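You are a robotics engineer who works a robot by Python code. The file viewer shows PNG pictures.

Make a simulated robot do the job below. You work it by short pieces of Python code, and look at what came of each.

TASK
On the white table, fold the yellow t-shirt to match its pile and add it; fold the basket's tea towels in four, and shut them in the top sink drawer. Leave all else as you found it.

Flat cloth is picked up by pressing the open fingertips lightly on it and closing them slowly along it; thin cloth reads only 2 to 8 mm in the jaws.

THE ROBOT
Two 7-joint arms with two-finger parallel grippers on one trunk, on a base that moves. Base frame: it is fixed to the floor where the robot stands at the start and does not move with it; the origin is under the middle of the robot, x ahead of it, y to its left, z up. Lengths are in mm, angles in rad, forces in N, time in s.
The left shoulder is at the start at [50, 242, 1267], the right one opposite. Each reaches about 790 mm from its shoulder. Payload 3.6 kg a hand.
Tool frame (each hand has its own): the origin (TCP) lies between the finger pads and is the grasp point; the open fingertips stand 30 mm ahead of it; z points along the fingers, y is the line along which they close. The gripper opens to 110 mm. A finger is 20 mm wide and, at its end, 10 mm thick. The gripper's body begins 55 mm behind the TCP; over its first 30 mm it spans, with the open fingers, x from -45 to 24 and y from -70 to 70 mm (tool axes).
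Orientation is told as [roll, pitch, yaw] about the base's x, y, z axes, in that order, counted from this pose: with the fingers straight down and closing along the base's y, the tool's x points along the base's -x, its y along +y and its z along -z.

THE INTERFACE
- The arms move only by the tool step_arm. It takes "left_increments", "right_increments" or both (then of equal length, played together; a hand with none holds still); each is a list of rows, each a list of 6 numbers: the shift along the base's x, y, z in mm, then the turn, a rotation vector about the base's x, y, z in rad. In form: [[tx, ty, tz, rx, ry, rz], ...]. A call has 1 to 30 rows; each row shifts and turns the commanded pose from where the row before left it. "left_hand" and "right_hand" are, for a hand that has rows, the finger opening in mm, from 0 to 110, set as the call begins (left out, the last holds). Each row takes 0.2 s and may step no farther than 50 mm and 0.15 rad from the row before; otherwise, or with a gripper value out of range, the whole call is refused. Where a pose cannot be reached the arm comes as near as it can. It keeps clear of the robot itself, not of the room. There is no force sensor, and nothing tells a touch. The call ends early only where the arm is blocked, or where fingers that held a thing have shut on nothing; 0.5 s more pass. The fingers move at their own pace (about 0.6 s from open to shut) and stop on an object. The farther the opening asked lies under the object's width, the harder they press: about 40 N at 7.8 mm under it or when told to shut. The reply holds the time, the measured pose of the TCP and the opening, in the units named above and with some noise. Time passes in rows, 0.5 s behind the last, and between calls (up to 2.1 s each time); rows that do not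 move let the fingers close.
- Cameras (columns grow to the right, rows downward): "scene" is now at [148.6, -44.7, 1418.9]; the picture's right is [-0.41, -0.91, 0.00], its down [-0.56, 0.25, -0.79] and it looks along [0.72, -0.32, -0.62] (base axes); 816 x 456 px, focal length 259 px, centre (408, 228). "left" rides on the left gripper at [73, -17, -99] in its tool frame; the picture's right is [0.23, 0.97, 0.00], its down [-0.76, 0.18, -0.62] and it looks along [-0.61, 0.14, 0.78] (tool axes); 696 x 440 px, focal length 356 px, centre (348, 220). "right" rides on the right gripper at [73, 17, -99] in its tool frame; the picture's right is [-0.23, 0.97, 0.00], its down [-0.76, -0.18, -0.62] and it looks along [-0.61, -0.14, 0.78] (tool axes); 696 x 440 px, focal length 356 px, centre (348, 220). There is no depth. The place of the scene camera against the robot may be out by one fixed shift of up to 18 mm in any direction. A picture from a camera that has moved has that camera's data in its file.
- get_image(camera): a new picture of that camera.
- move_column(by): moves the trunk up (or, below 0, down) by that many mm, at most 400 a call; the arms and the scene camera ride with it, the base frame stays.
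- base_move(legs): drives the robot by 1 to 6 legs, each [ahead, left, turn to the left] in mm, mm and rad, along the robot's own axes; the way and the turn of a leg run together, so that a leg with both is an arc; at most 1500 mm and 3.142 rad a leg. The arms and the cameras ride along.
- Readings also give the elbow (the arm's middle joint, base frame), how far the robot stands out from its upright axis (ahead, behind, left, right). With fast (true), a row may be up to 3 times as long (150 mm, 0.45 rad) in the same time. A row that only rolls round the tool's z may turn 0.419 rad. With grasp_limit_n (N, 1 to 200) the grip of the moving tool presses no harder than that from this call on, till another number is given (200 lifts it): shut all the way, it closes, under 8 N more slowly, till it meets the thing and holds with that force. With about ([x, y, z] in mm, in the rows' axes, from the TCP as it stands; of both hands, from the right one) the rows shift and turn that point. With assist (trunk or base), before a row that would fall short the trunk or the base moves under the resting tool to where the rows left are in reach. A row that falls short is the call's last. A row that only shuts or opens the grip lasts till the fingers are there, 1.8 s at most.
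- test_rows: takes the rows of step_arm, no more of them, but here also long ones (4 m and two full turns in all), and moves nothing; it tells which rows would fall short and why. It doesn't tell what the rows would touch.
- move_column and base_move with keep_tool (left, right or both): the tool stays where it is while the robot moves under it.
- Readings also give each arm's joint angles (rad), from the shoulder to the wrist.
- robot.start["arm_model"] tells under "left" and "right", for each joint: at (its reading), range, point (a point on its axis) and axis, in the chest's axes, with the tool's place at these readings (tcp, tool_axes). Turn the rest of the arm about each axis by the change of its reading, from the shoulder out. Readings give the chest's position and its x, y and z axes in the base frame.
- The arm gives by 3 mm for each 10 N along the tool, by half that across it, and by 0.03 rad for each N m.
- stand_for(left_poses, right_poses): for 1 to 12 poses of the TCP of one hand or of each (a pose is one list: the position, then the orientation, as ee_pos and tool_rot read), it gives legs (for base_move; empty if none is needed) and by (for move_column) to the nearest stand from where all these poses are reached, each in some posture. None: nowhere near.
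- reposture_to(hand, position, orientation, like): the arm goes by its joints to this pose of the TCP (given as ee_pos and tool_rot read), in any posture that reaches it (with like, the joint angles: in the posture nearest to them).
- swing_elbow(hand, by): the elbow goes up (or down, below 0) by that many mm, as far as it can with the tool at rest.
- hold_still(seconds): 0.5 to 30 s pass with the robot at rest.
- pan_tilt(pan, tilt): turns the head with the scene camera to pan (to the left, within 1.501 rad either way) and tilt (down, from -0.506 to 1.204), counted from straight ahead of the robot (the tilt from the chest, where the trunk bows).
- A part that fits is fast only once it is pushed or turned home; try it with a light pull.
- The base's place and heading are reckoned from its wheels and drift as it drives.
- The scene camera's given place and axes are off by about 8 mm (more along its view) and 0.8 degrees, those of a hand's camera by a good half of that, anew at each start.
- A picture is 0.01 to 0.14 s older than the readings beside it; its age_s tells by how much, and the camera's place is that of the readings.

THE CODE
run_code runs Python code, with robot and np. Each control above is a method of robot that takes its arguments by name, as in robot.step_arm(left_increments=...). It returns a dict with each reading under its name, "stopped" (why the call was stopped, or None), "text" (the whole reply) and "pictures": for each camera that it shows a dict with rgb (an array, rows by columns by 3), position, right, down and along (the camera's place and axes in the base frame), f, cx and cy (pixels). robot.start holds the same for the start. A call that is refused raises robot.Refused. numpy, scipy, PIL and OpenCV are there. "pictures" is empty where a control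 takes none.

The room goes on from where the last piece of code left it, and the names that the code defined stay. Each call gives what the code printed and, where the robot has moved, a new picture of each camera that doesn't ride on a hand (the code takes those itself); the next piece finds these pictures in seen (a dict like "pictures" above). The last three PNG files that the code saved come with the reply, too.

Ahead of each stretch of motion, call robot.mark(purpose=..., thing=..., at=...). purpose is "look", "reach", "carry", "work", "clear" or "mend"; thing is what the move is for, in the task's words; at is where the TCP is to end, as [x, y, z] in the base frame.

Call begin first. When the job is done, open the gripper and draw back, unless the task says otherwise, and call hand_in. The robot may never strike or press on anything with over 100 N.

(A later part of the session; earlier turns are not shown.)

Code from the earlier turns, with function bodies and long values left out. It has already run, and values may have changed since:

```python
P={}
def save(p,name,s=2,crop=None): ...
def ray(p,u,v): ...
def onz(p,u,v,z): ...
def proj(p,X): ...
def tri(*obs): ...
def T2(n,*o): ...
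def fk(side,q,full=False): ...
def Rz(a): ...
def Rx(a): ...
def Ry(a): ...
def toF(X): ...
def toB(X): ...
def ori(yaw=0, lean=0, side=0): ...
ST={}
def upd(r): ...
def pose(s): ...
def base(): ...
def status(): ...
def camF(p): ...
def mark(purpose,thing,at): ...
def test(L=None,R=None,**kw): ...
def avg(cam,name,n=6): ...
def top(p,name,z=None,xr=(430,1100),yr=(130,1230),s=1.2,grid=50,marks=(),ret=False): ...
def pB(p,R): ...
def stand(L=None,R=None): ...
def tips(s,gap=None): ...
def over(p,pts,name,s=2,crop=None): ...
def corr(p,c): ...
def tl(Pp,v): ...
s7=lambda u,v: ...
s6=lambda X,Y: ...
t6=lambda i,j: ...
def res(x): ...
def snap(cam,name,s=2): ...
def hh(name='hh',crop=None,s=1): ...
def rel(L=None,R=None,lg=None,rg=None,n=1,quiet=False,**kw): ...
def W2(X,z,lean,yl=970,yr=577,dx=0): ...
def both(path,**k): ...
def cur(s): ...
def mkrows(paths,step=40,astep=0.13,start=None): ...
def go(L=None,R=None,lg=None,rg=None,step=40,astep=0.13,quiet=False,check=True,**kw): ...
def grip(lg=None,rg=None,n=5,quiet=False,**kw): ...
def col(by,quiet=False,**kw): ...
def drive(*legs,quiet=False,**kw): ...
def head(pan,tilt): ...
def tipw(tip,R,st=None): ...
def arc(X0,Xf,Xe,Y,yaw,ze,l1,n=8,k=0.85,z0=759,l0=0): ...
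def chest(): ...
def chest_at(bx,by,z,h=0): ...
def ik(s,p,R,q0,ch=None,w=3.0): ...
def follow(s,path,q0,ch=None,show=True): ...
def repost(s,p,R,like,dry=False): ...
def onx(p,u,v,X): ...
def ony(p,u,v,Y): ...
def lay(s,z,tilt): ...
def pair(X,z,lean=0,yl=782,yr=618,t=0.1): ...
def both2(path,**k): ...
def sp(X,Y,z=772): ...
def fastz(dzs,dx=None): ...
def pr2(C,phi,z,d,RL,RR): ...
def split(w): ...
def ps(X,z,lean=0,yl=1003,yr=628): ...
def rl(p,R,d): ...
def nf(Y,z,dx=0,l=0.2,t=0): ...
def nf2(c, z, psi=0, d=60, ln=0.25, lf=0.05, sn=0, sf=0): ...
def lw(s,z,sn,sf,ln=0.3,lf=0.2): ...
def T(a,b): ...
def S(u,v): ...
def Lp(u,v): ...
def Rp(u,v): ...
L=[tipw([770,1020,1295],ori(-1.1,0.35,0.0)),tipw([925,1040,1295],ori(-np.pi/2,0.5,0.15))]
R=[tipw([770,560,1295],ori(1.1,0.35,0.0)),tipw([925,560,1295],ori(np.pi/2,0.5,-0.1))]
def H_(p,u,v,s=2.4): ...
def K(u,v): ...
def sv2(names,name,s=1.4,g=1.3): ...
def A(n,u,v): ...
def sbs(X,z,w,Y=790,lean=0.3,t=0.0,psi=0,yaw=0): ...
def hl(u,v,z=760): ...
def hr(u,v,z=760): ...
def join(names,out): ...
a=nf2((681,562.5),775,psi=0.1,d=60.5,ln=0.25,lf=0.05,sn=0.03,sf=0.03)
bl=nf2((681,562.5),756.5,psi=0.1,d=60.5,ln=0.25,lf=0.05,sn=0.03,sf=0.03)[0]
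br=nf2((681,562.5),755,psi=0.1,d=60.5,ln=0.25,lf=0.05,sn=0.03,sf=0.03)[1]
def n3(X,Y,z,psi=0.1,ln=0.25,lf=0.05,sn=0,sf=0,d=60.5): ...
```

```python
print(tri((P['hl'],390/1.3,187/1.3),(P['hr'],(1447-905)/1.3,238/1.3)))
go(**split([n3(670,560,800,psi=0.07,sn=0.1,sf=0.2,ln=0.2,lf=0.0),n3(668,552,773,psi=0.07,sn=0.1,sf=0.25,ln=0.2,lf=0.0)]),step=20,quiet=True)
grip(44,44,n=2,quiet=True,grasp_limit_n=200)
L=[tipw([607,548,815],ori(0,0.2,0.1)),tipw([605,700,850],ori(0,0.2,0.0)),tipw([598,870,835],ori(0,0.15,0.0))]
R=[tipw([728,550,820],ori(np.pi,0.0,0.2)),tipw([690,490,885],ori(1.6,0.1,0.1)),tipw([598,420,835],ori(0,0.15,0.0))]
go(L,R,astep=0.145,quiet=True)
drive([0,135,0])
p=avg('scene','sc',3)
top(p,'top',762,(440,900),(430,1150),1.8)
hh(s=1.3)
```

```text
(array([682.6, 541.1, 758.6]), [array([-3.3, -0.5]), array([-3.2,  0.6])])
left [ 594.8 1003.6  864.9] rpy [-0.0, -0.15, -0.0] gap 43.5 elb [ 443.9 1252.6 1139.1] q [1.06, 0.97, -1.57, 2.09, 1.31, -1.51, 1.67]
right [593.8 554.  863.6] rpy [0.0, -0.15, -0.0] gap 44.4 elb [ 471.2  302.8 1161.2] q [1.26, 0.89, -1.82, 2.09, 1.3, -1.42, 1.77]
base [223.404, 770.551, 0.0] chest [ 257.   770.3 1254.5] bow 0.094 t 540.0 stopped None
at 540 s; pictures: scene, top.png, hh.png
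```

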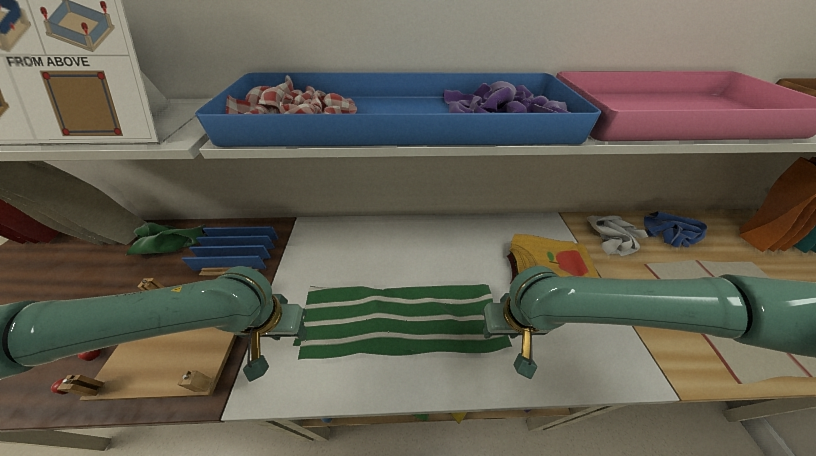

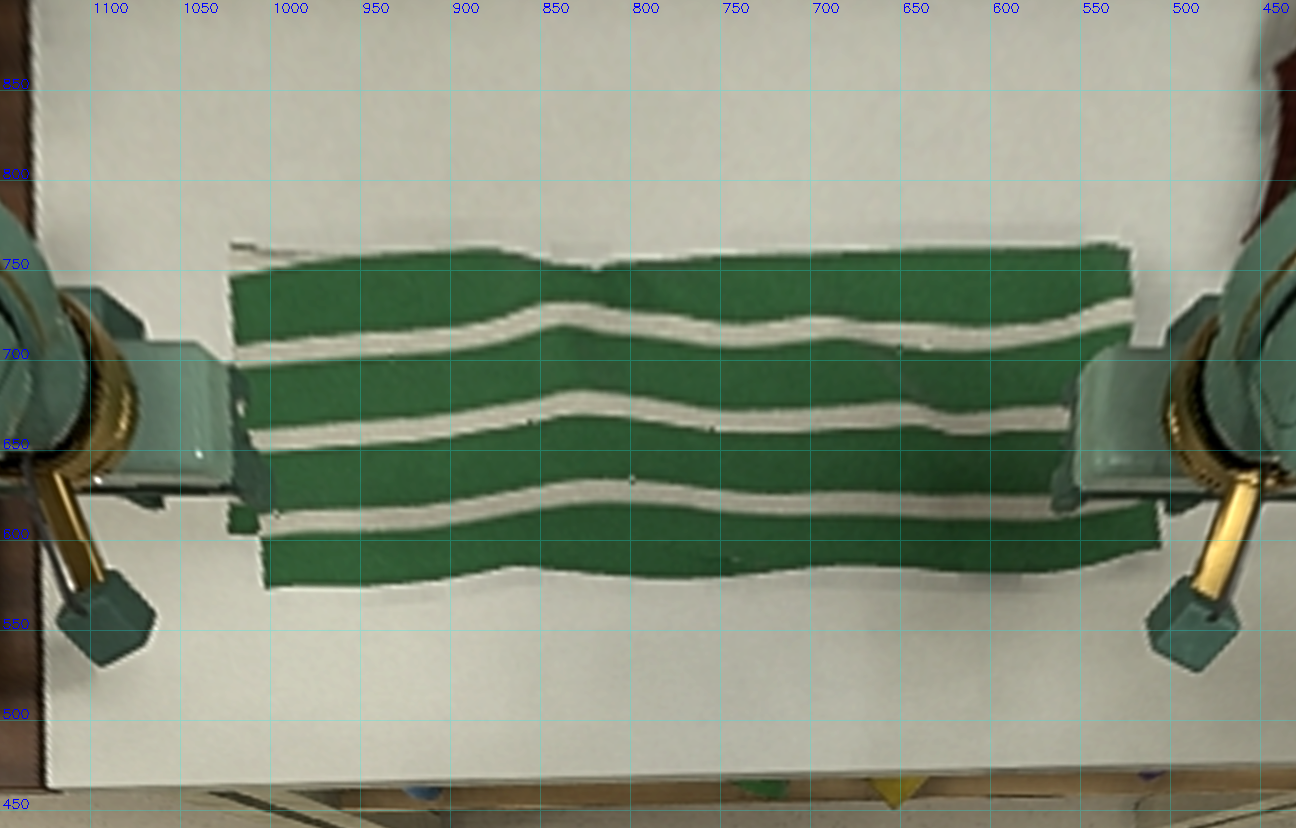

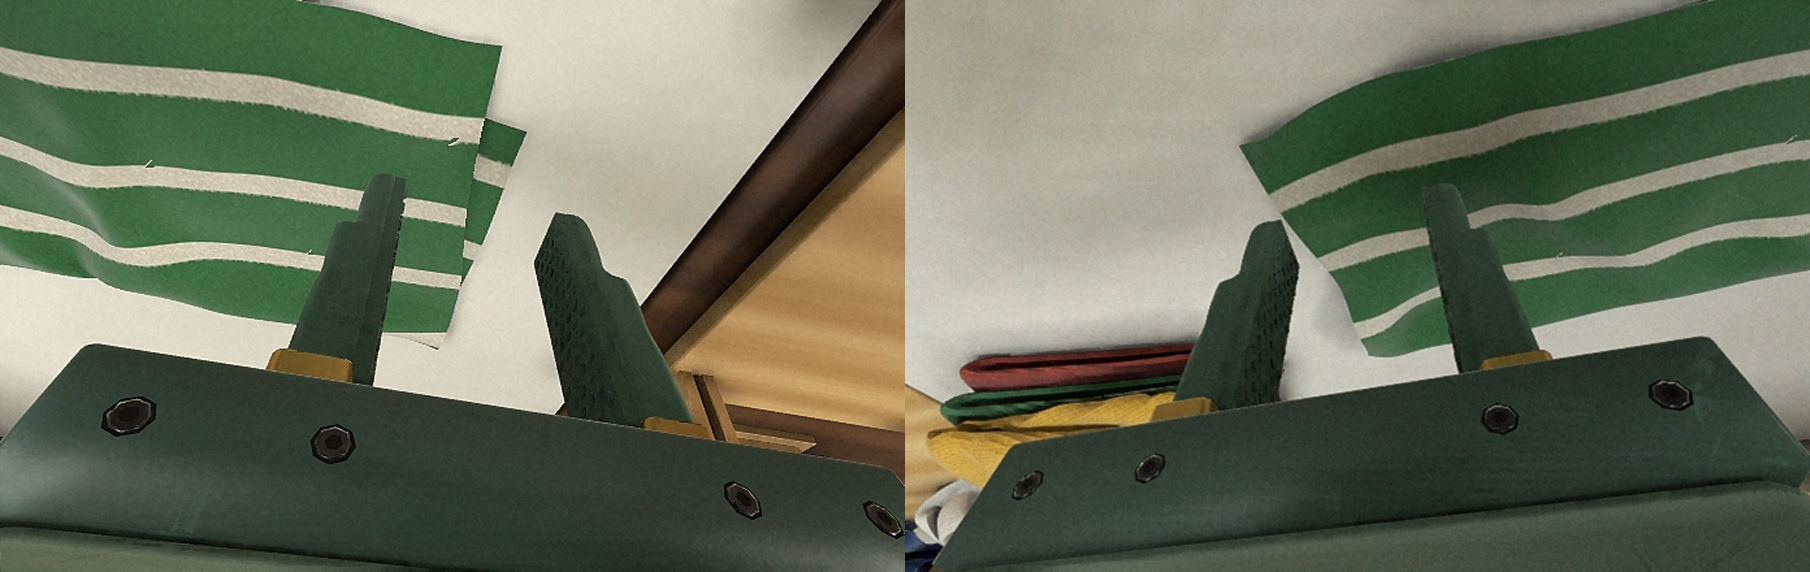

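```python
print(hl(501,46),hl(400,26),hr(1241,146),hr(1330,100),hr(1420,67))
mark('reach','striped tea towel (top corners)',[590,755,786])
RL=ori(0,0.15,0)
go([tipw([589,971,778],RL),tipw([589,971,755.5],RL,10)],[tipw([603,541,778],RL),tipw([603,541,755.5],RL,10)],lg=46,rg=46,step=30,quiet=True)
grip(0,0,n=4,grasp_limit_n=35)
mark('work','striped tea towel (first fold)',[500,790,1150])
go([tipw([590,975,775],RL,10),tipw([600,985,850],RL)],[tipw([603,545,775],RL,10),tipw([603,560,850],RL)],step=25)
hh(s=1.3)
```

```text
[ 574.1 1005.9  760. ] [576.4 968.2 760. ] [598.6 502.9 760. ] [588.  547.1 760. ] [583.7 585.5 760. ]
left [584.2 969.4 789.7] rpy [-0.0, -0.16, -0.0] gap 2.4 elb [ 450.9 1216.1 1090.1] q [0.91, 0.8, -1.6, 1.92, 1.1, -1.41, 1.7]
right [598.2 542.6 789.6] rpy [0.0, -0.15, -0.0] gap 0.0 elb [ 465.6  316.2 1125. ] q [1.11, 0.83, -1.82, 1.87, 1.13, -1.23, 1.65]
base [223.437, 770.253, 0.0] chest [ 255.8  770.8 1254.7] bow 0.093 t 547.5 stopped None
left [595.3 984.8 879.6] rpy [0.0, -0.15, -0.0] gap 2.4 elb [ 453.9 1243.7 1135.2] q [1.07, 0.92, -1.54, 2.12, 1.35, -1.6, 1.76]
right [598.5 560.1 879.5] rpy [-0.0, -0.15, -0.0] gap 0.0 elb [ 476.8  305.3 1167. ] q [1.29, 0.88, -1.8, 2.1, 1.36, -1.46, 1.79]
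base [223.437, 770.253, 0.0] chest [ 257.1  770.8 1254.6] bow 0.094 t 549.2 stopped None
at 549 s; pictures: scene, hh.png
```

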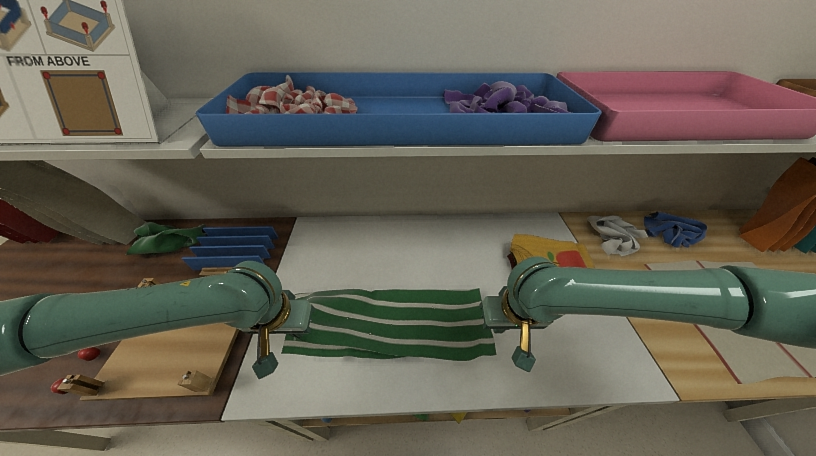

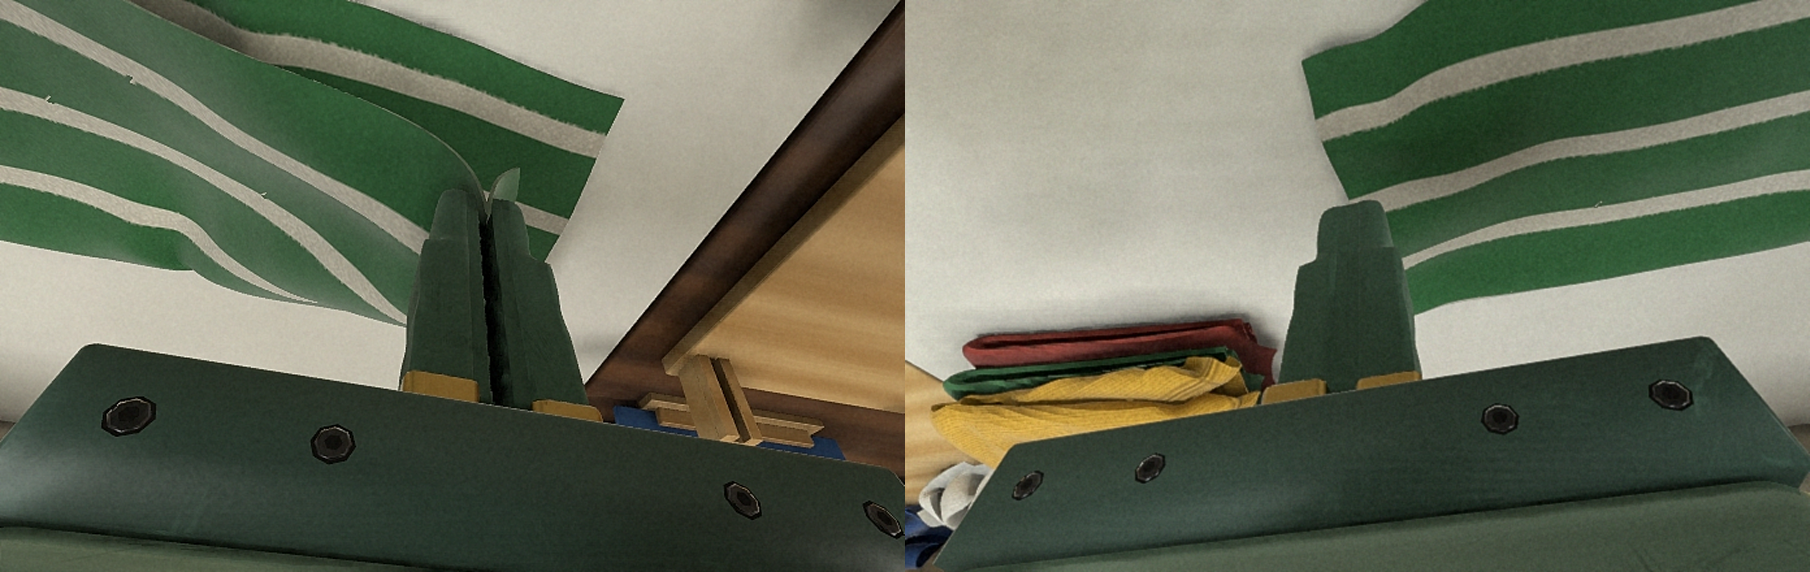

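```python
print(hr(1302,60),hr(1370,38),hr(1420,2),hr(1320,130),hr(1345,200))
p=avg('scene','sc',3)
top(p,'top',762,(500,800),(480,780),3,grid=20)
top(P['hr'],'top_r',762,(500,800),(480,780),3,grid=20)
join(['top','top_r'],'both')
```

```text
[580.1 543.9 760. ] [578.5 573.9 760. ] [570.3 595.8 760. ] [612.7 542.1 760. ] [655.1 543.5 760. ]
at 549 s; pictures: both.png
```

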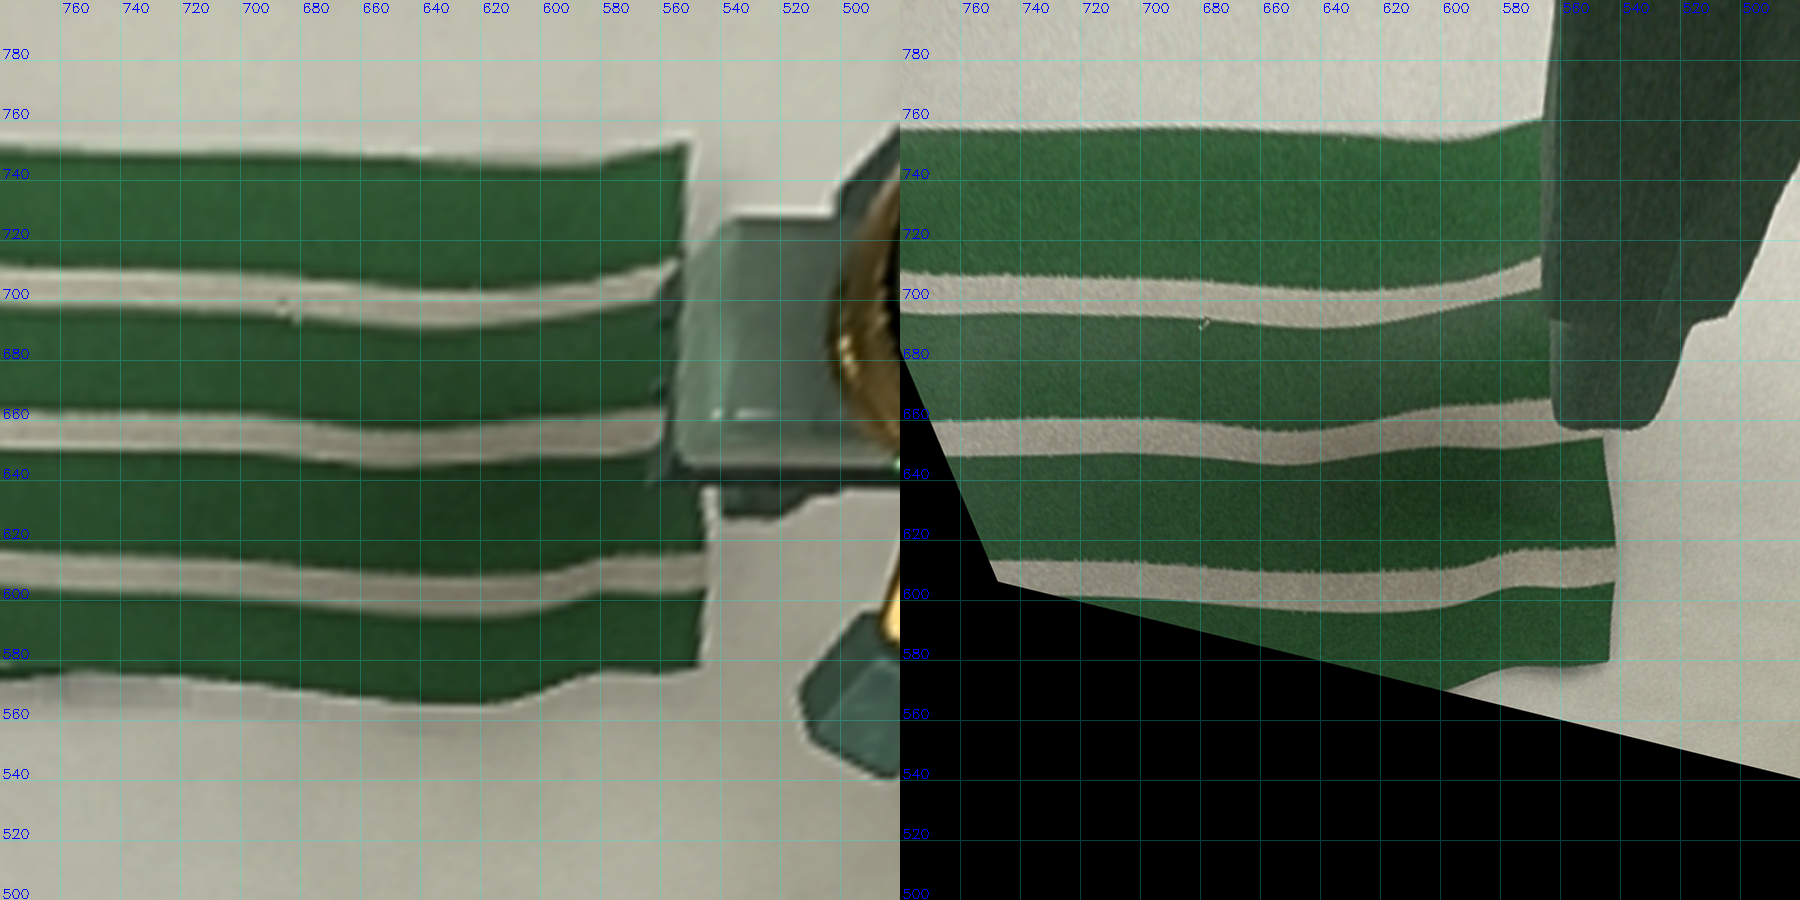

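```python
mark('mend','striped tea towel (right corner missed)',[585,580,786])
go(R=[tipw([590,580,778],RL),tipw([590,580,754],RL,10)],rg=48,step=25,quiet=True,grasp_limit_n=200)
grip(None,0,n=4,grasp_limit_n=35)
hh(s=1.3)
```

```text
left [594.9 984.9 879.1] rpy [-0.0, -0.15, -0.0] gap 2.4 elb [ 453.9 1242.5 1134.8] q [1.07, 0.92, -1.54, 2.12, 1.35, -1.6, 1.76]
right [585.3 581.3 789.6] rpy [0.0, -0.15, 0.0] gap 2.6 elb [ 478.3  336.8 1112.1] q [1.09, 0.75, -1.82, 1.9, 1.11, -1.32, 1.78]
base [223.437, 770.253, 0.001] chest [ 256.   771.2 1254.7] bow 0.093 t 553.5 stopped None
at 554 s; pictures: scene, hh.png
```

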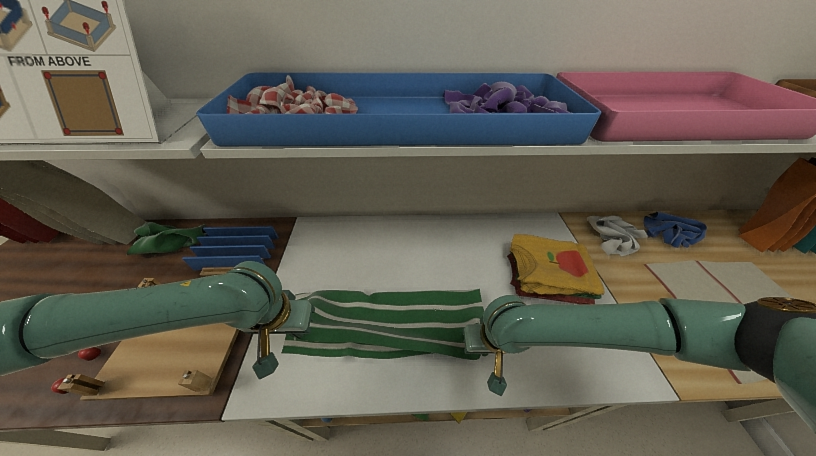

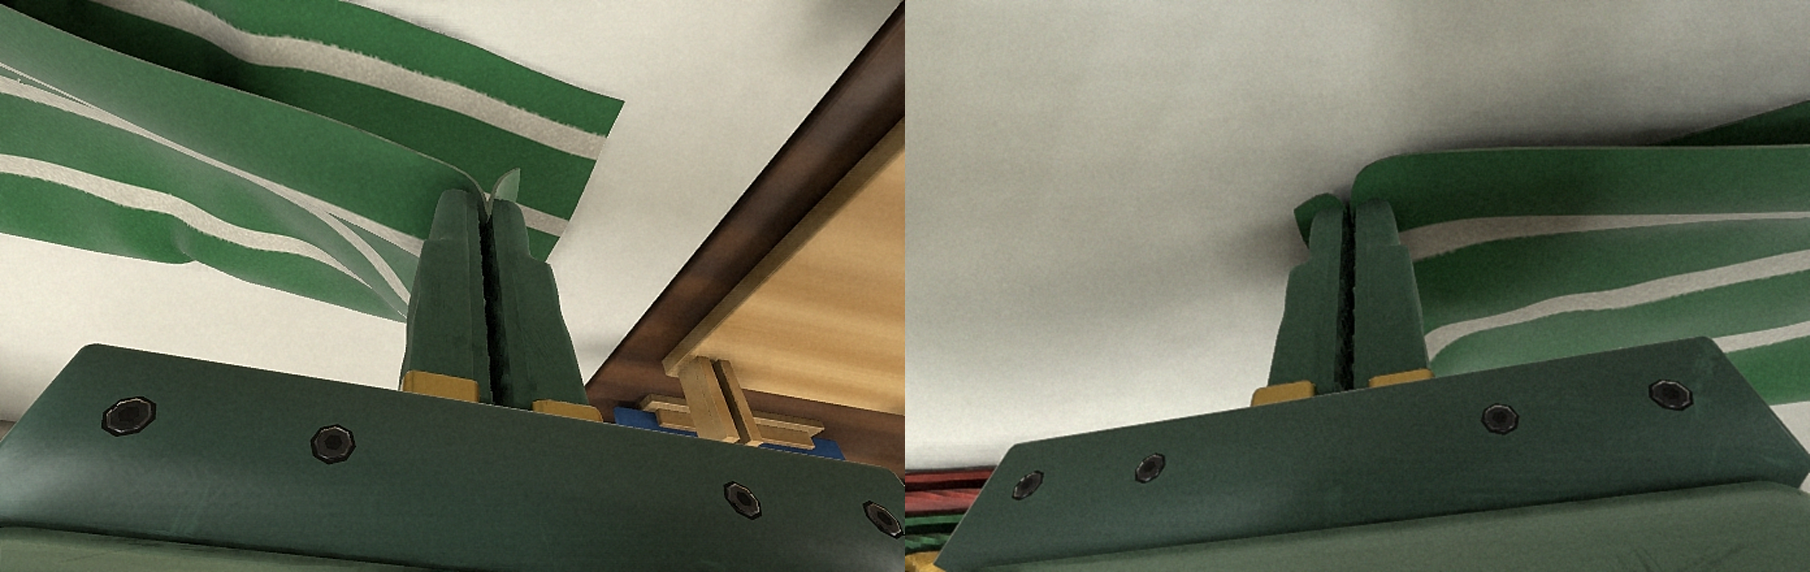

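```python
mark('work','striped tea towel (first fold)',[445,790,1150])
ws=[sbs(600,880,410,785,lean=0.15,t=0.05),sbs(615,1000,418,790,lean=0.15,t=0.1),sbs(605,1125,422,790,lean=0.1,t=0.1)]
go(**split(ws),step=35,quiet=True)
drive([-165,0,0])
p=avg('scene','sc',3);save(p,'sc',2)
hh(s=1.3)
```

```text
left [ 436.2 1003.8 1155.1] rpy [-0.1, -0.1, -0.0] gap 2.4 elb [ 284.7 1273.5 1279.1] q [1.78, 1.08, -1.37, 2.23, 2.42, -2.01, 1.84]
right [ 435.4  577.7 1155.4] rpy [0.11, -0.1, 0.0] gap 2.6 elb [ 305.2  292.  1312.1] q [1.95, 0.95, -1.57, 2.22, 2.37, -1.85, 1.85]
base [58.49, 772.791, -0.005] chest [  91.7  771.2 1254.7] bow 0.094 t 558.9 stopped None
at 562 s; pictures: scene, sc.png, hh.png
```

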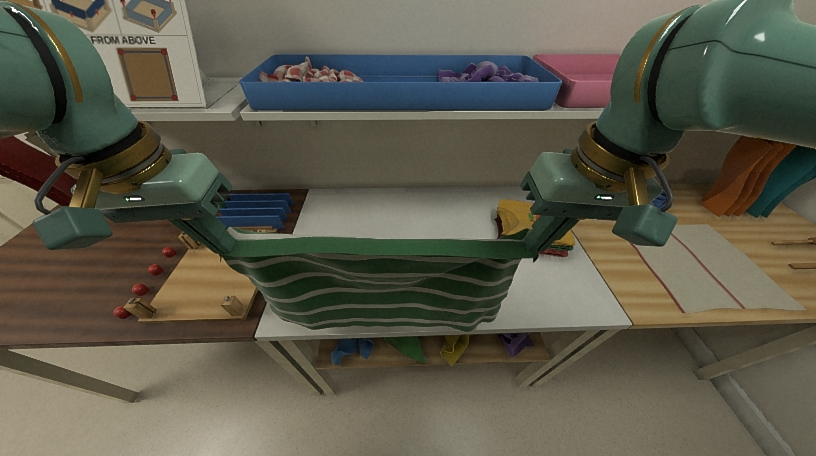

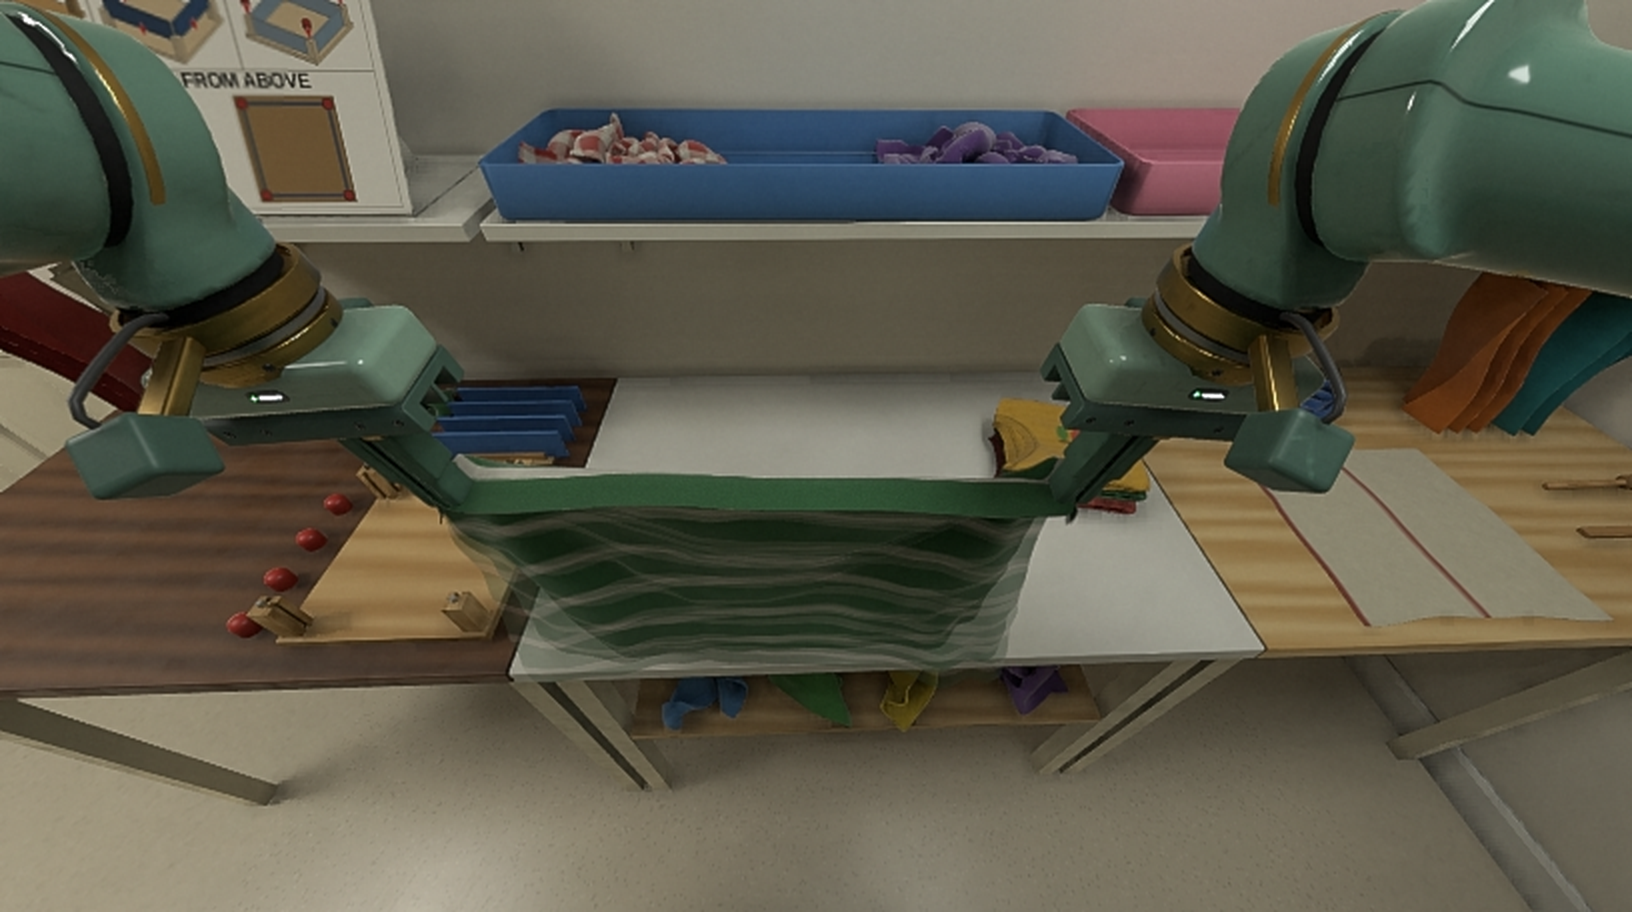

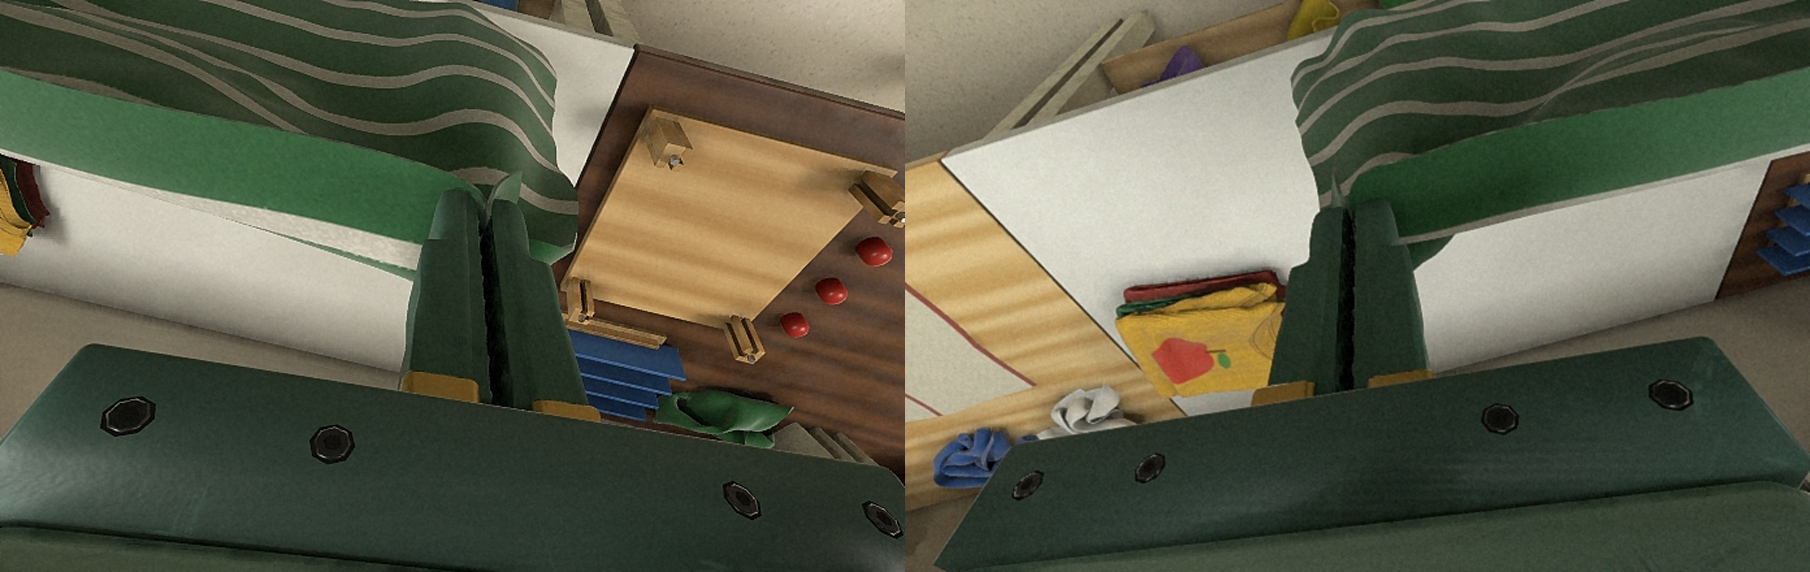

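```python
W=416;ps=0.02
ws=[sbs(405,1110,W,795,lean=0.0,t=0.1,psi=ps),sbs(405,1030,W,795,lean=0.0,t=0.1,psi=ps),sbs(470,1015,W,795,lean=0.0,t=0.1,psi=ps),sbs(545,975,W,795,lean=0.1,t=0.1,psi=ps),sbs(610,920,W,795,lean=0.2,t=0.1,psi=ps)]
go(**split(ws),step=22)
p=snap('scene','sc',2)
top(p,'top',760,(380,840),(430,1150),1.8)
hh(s=1.3)
```

```text
left [ 599.7 1005.8  949.3] rpy [-0.1, -0.2, 0.02] gap 2.4 elb [ 341.1 1208.2 1166. ] q [1.28, 0.77, -1.38, 1.58, 1.66, -1.52, 1.26]
right [608.2 584.3 949.7] rpy [0.09, -0.2, 0.02] gap 2.6 elb [ 368.7  365.  1187.9] q [1.42, 0.64, -1.57, 1.51, 1.7, -1.43, 1.28]
base [58.49, 772.791, -0.005] chest [  91.2  771.2 1254.8] bow 0.094 t 568.4 stopped None
at 569 s; pictures: scene, sc.png, top.png, hh.png
```

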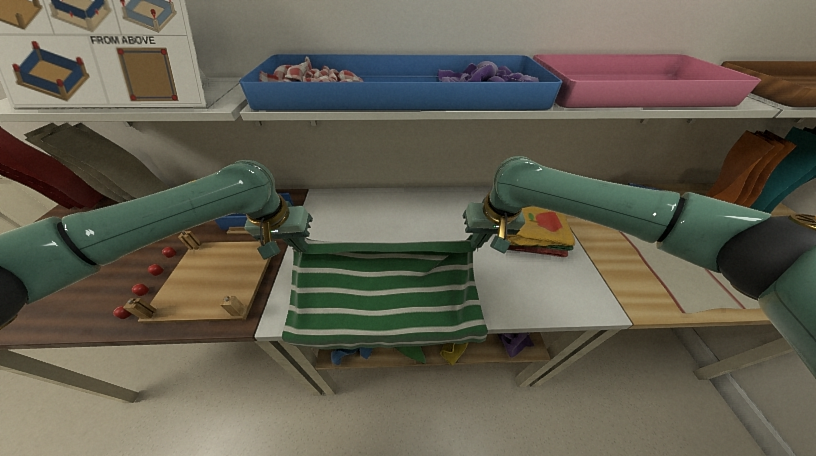

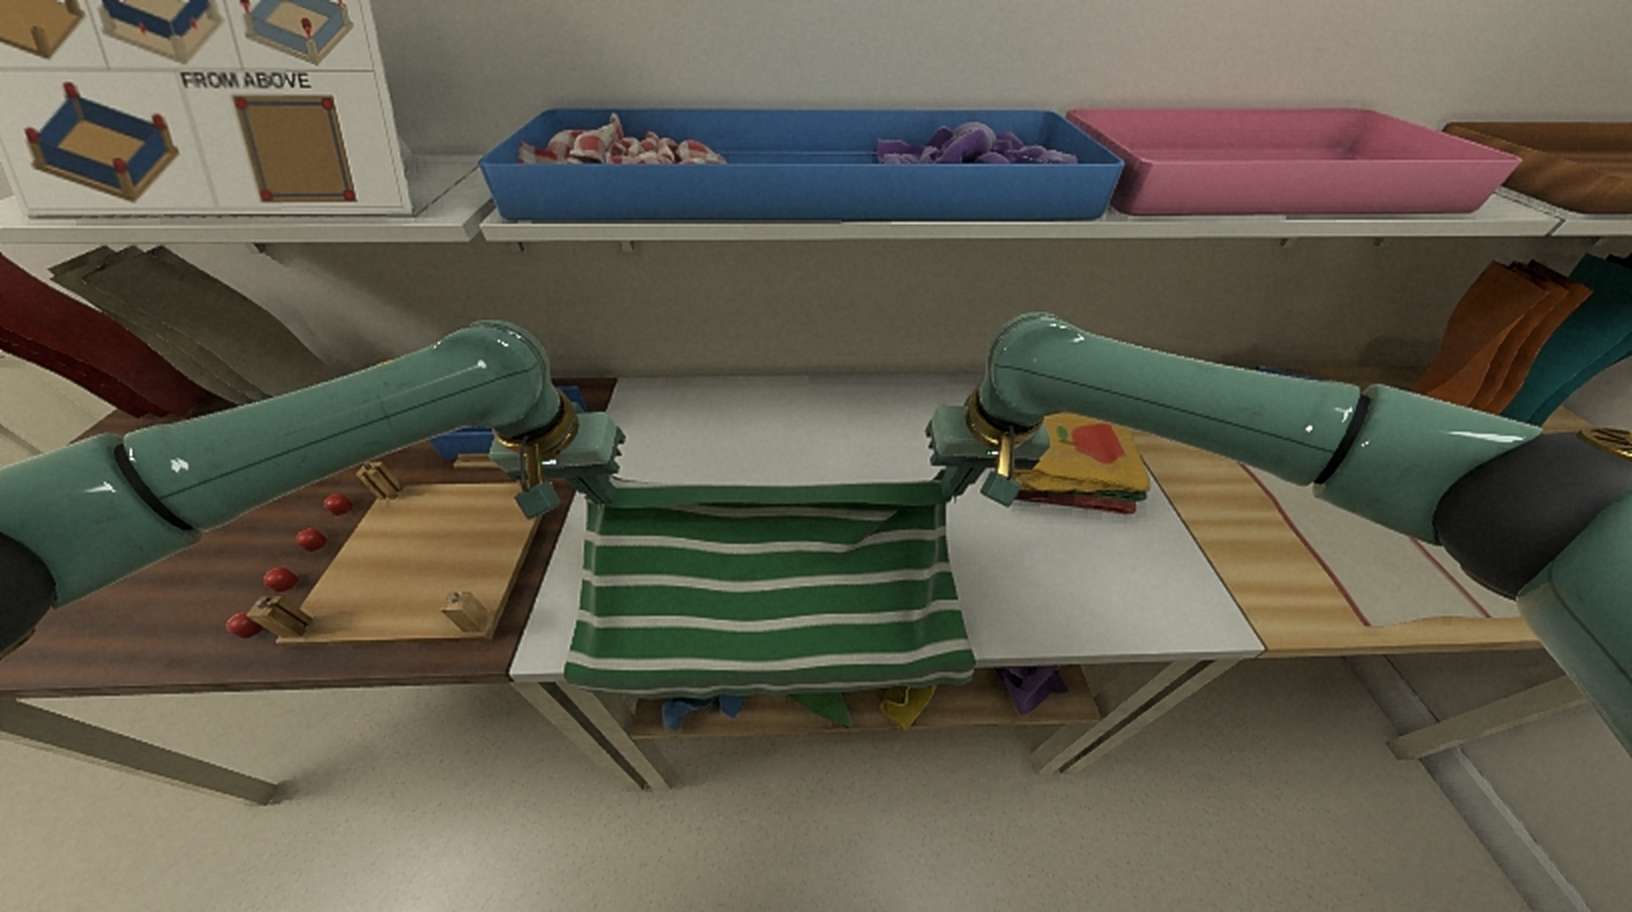

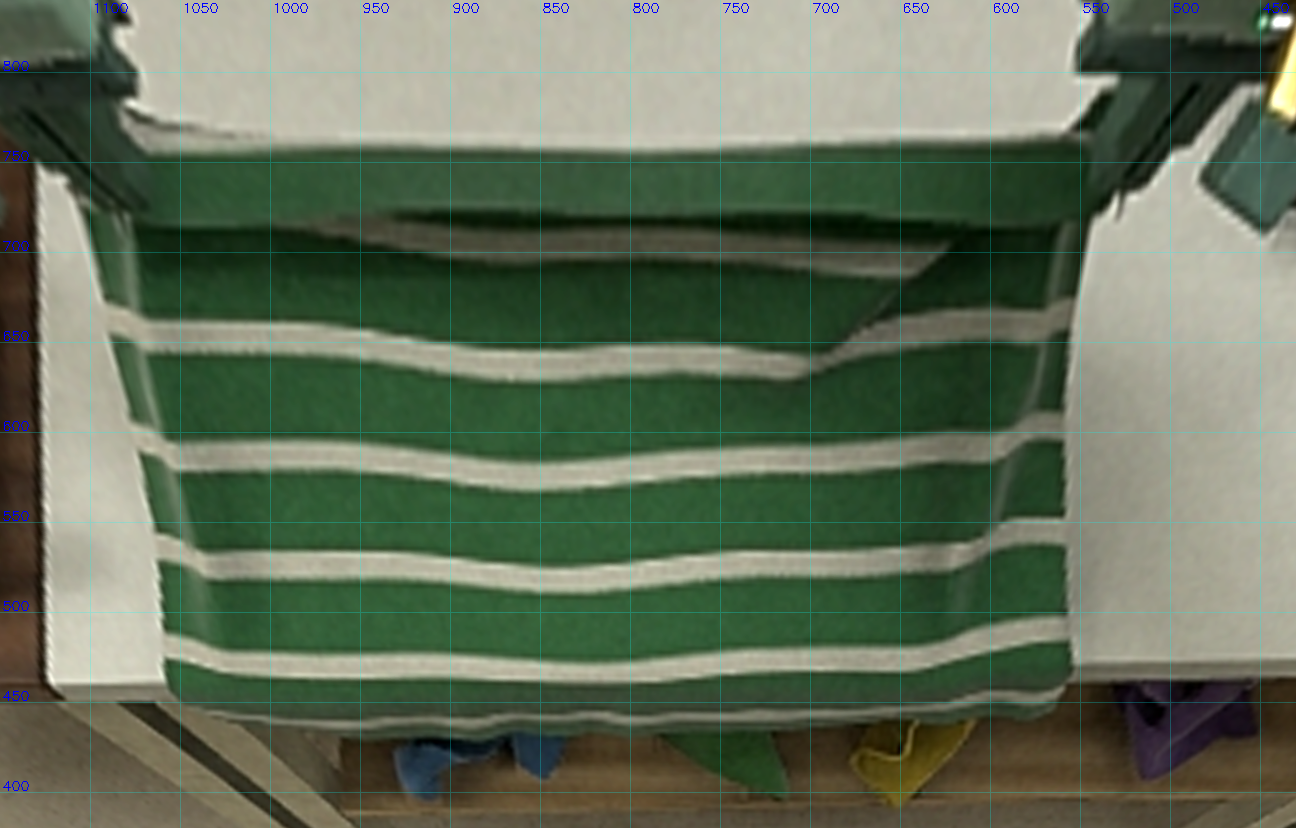

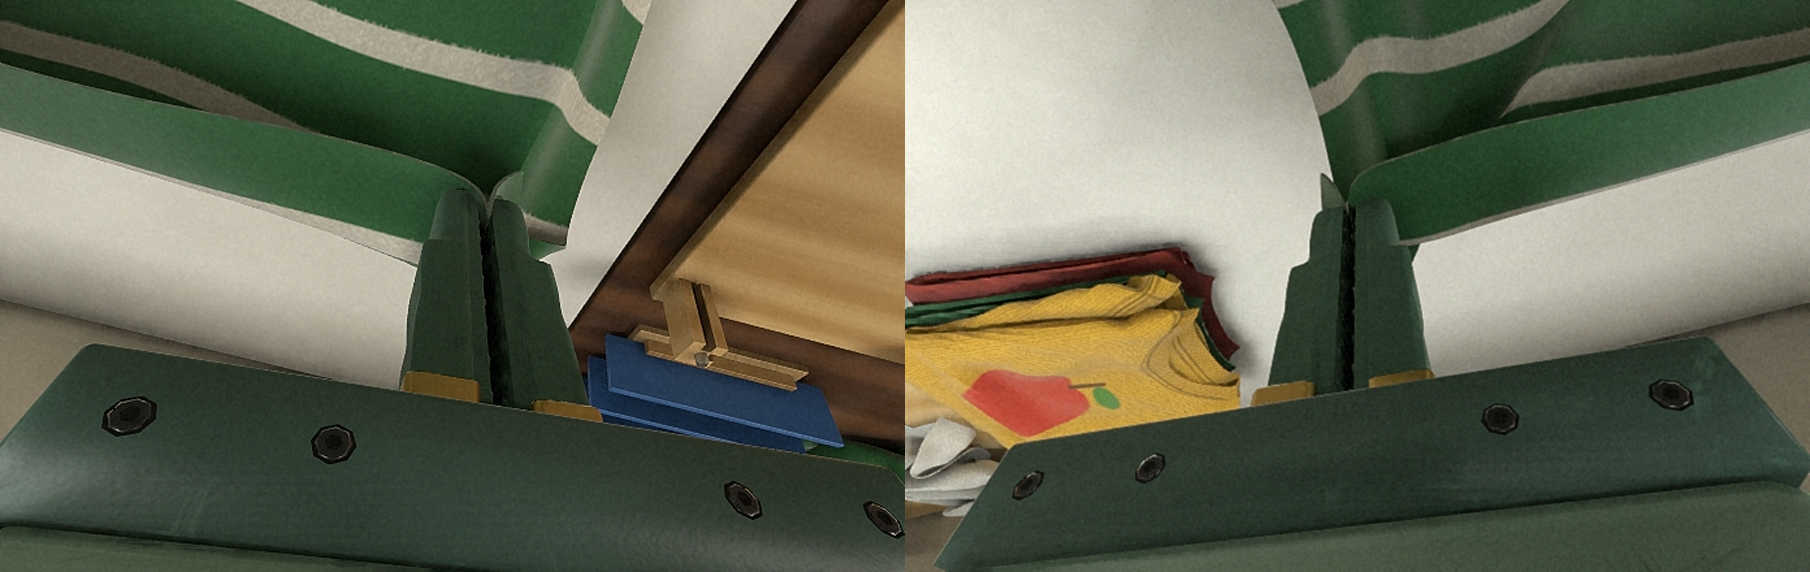

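```python
go(**split([sbs(643,918,W,795,lean=0.3,t=0.1,psi=ps)]),step=12,quiet=True)
p=avg('scene','sc',3)
top(p,'top',760,(380,840),(430,1150),1.8)
```

```text
at 570 s; pictures: scene, top.png
```

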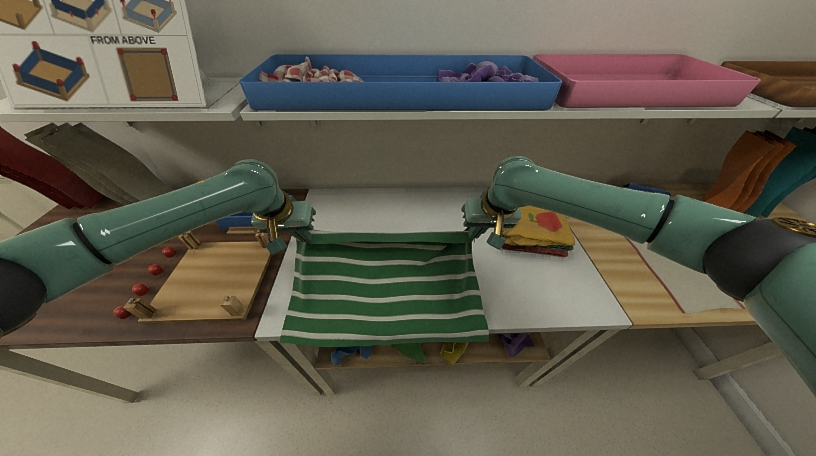

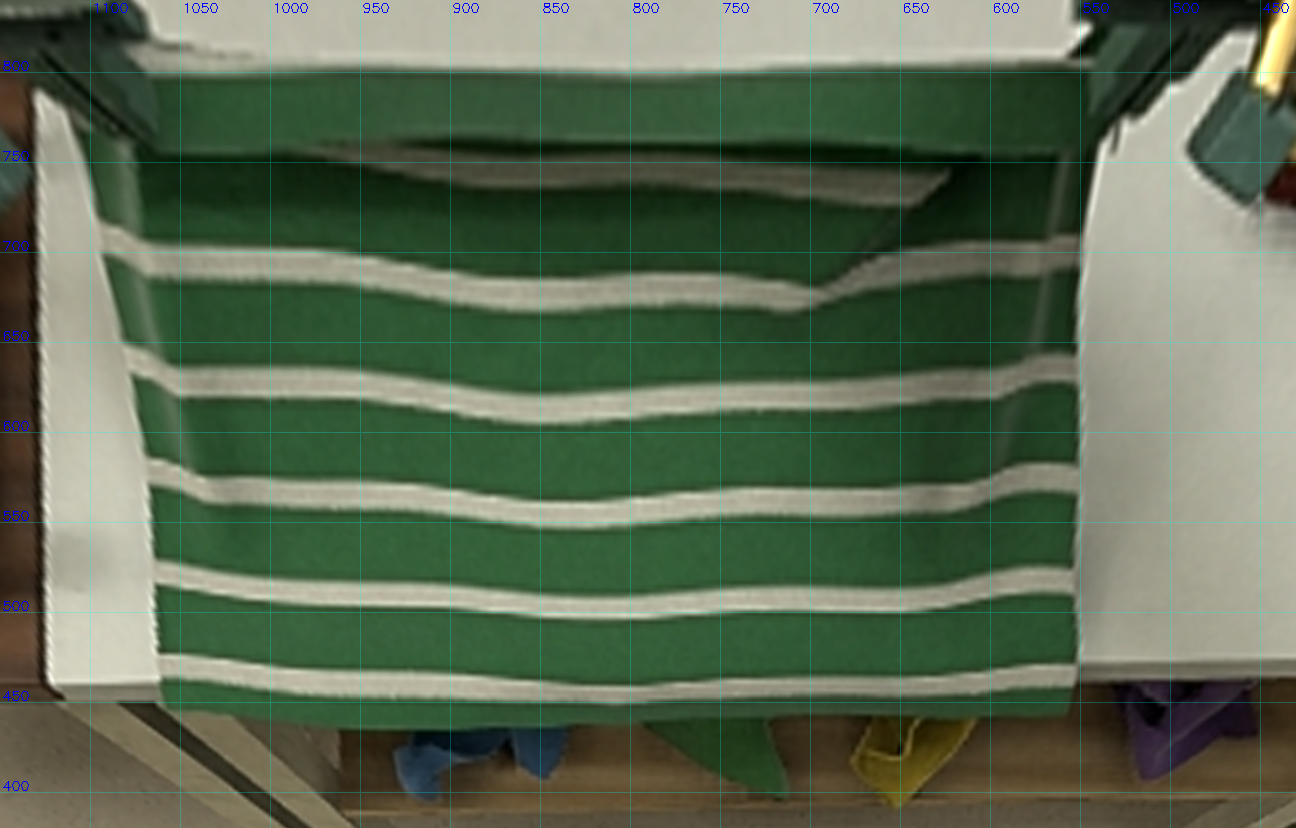

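```python
ws=[sbs(590,885,W,800,lean=0.25,t=0.1,psi=0.01),sbs(525,835,W,805,lean=0.2,t=0.1,psi=0.0),sbs(478,798,W+2,807,lean=0.15,t=0.1),sbs(460,785,W+3,807,lean=0.15,t=0.1)]
go(**split(ws),step=20)
p=avg('scene','sc',3)
top(p,'top',760,(380,840),(430,1150),1.8)
hh(s=1.3)
```

```text
left [ 454.7 1017.9  815.2] rpy [-0.1, -0.15, -0.0] gap 2.4 elb [ 264.2 1249.1 1115.2] q [0.91, 0.95, -1.46, 1.87, 1.25, -1.25, 1.38]
right [454.7 594.5 815.9] rpy [0.1, -0.15, -0.0] gap 2.6 elb [ 313.5  334.8 1116.1] q [1.09, 0.76, -1.69, 1.86, 1.23, -1.27, 1.62]
base [58.49, 772.791, -0.005] chest [  91.3  771.1 1254.8] bow 0.094 t 573.6 stopped None
at 574 s; pictures: scene, top.png, hh.png
```

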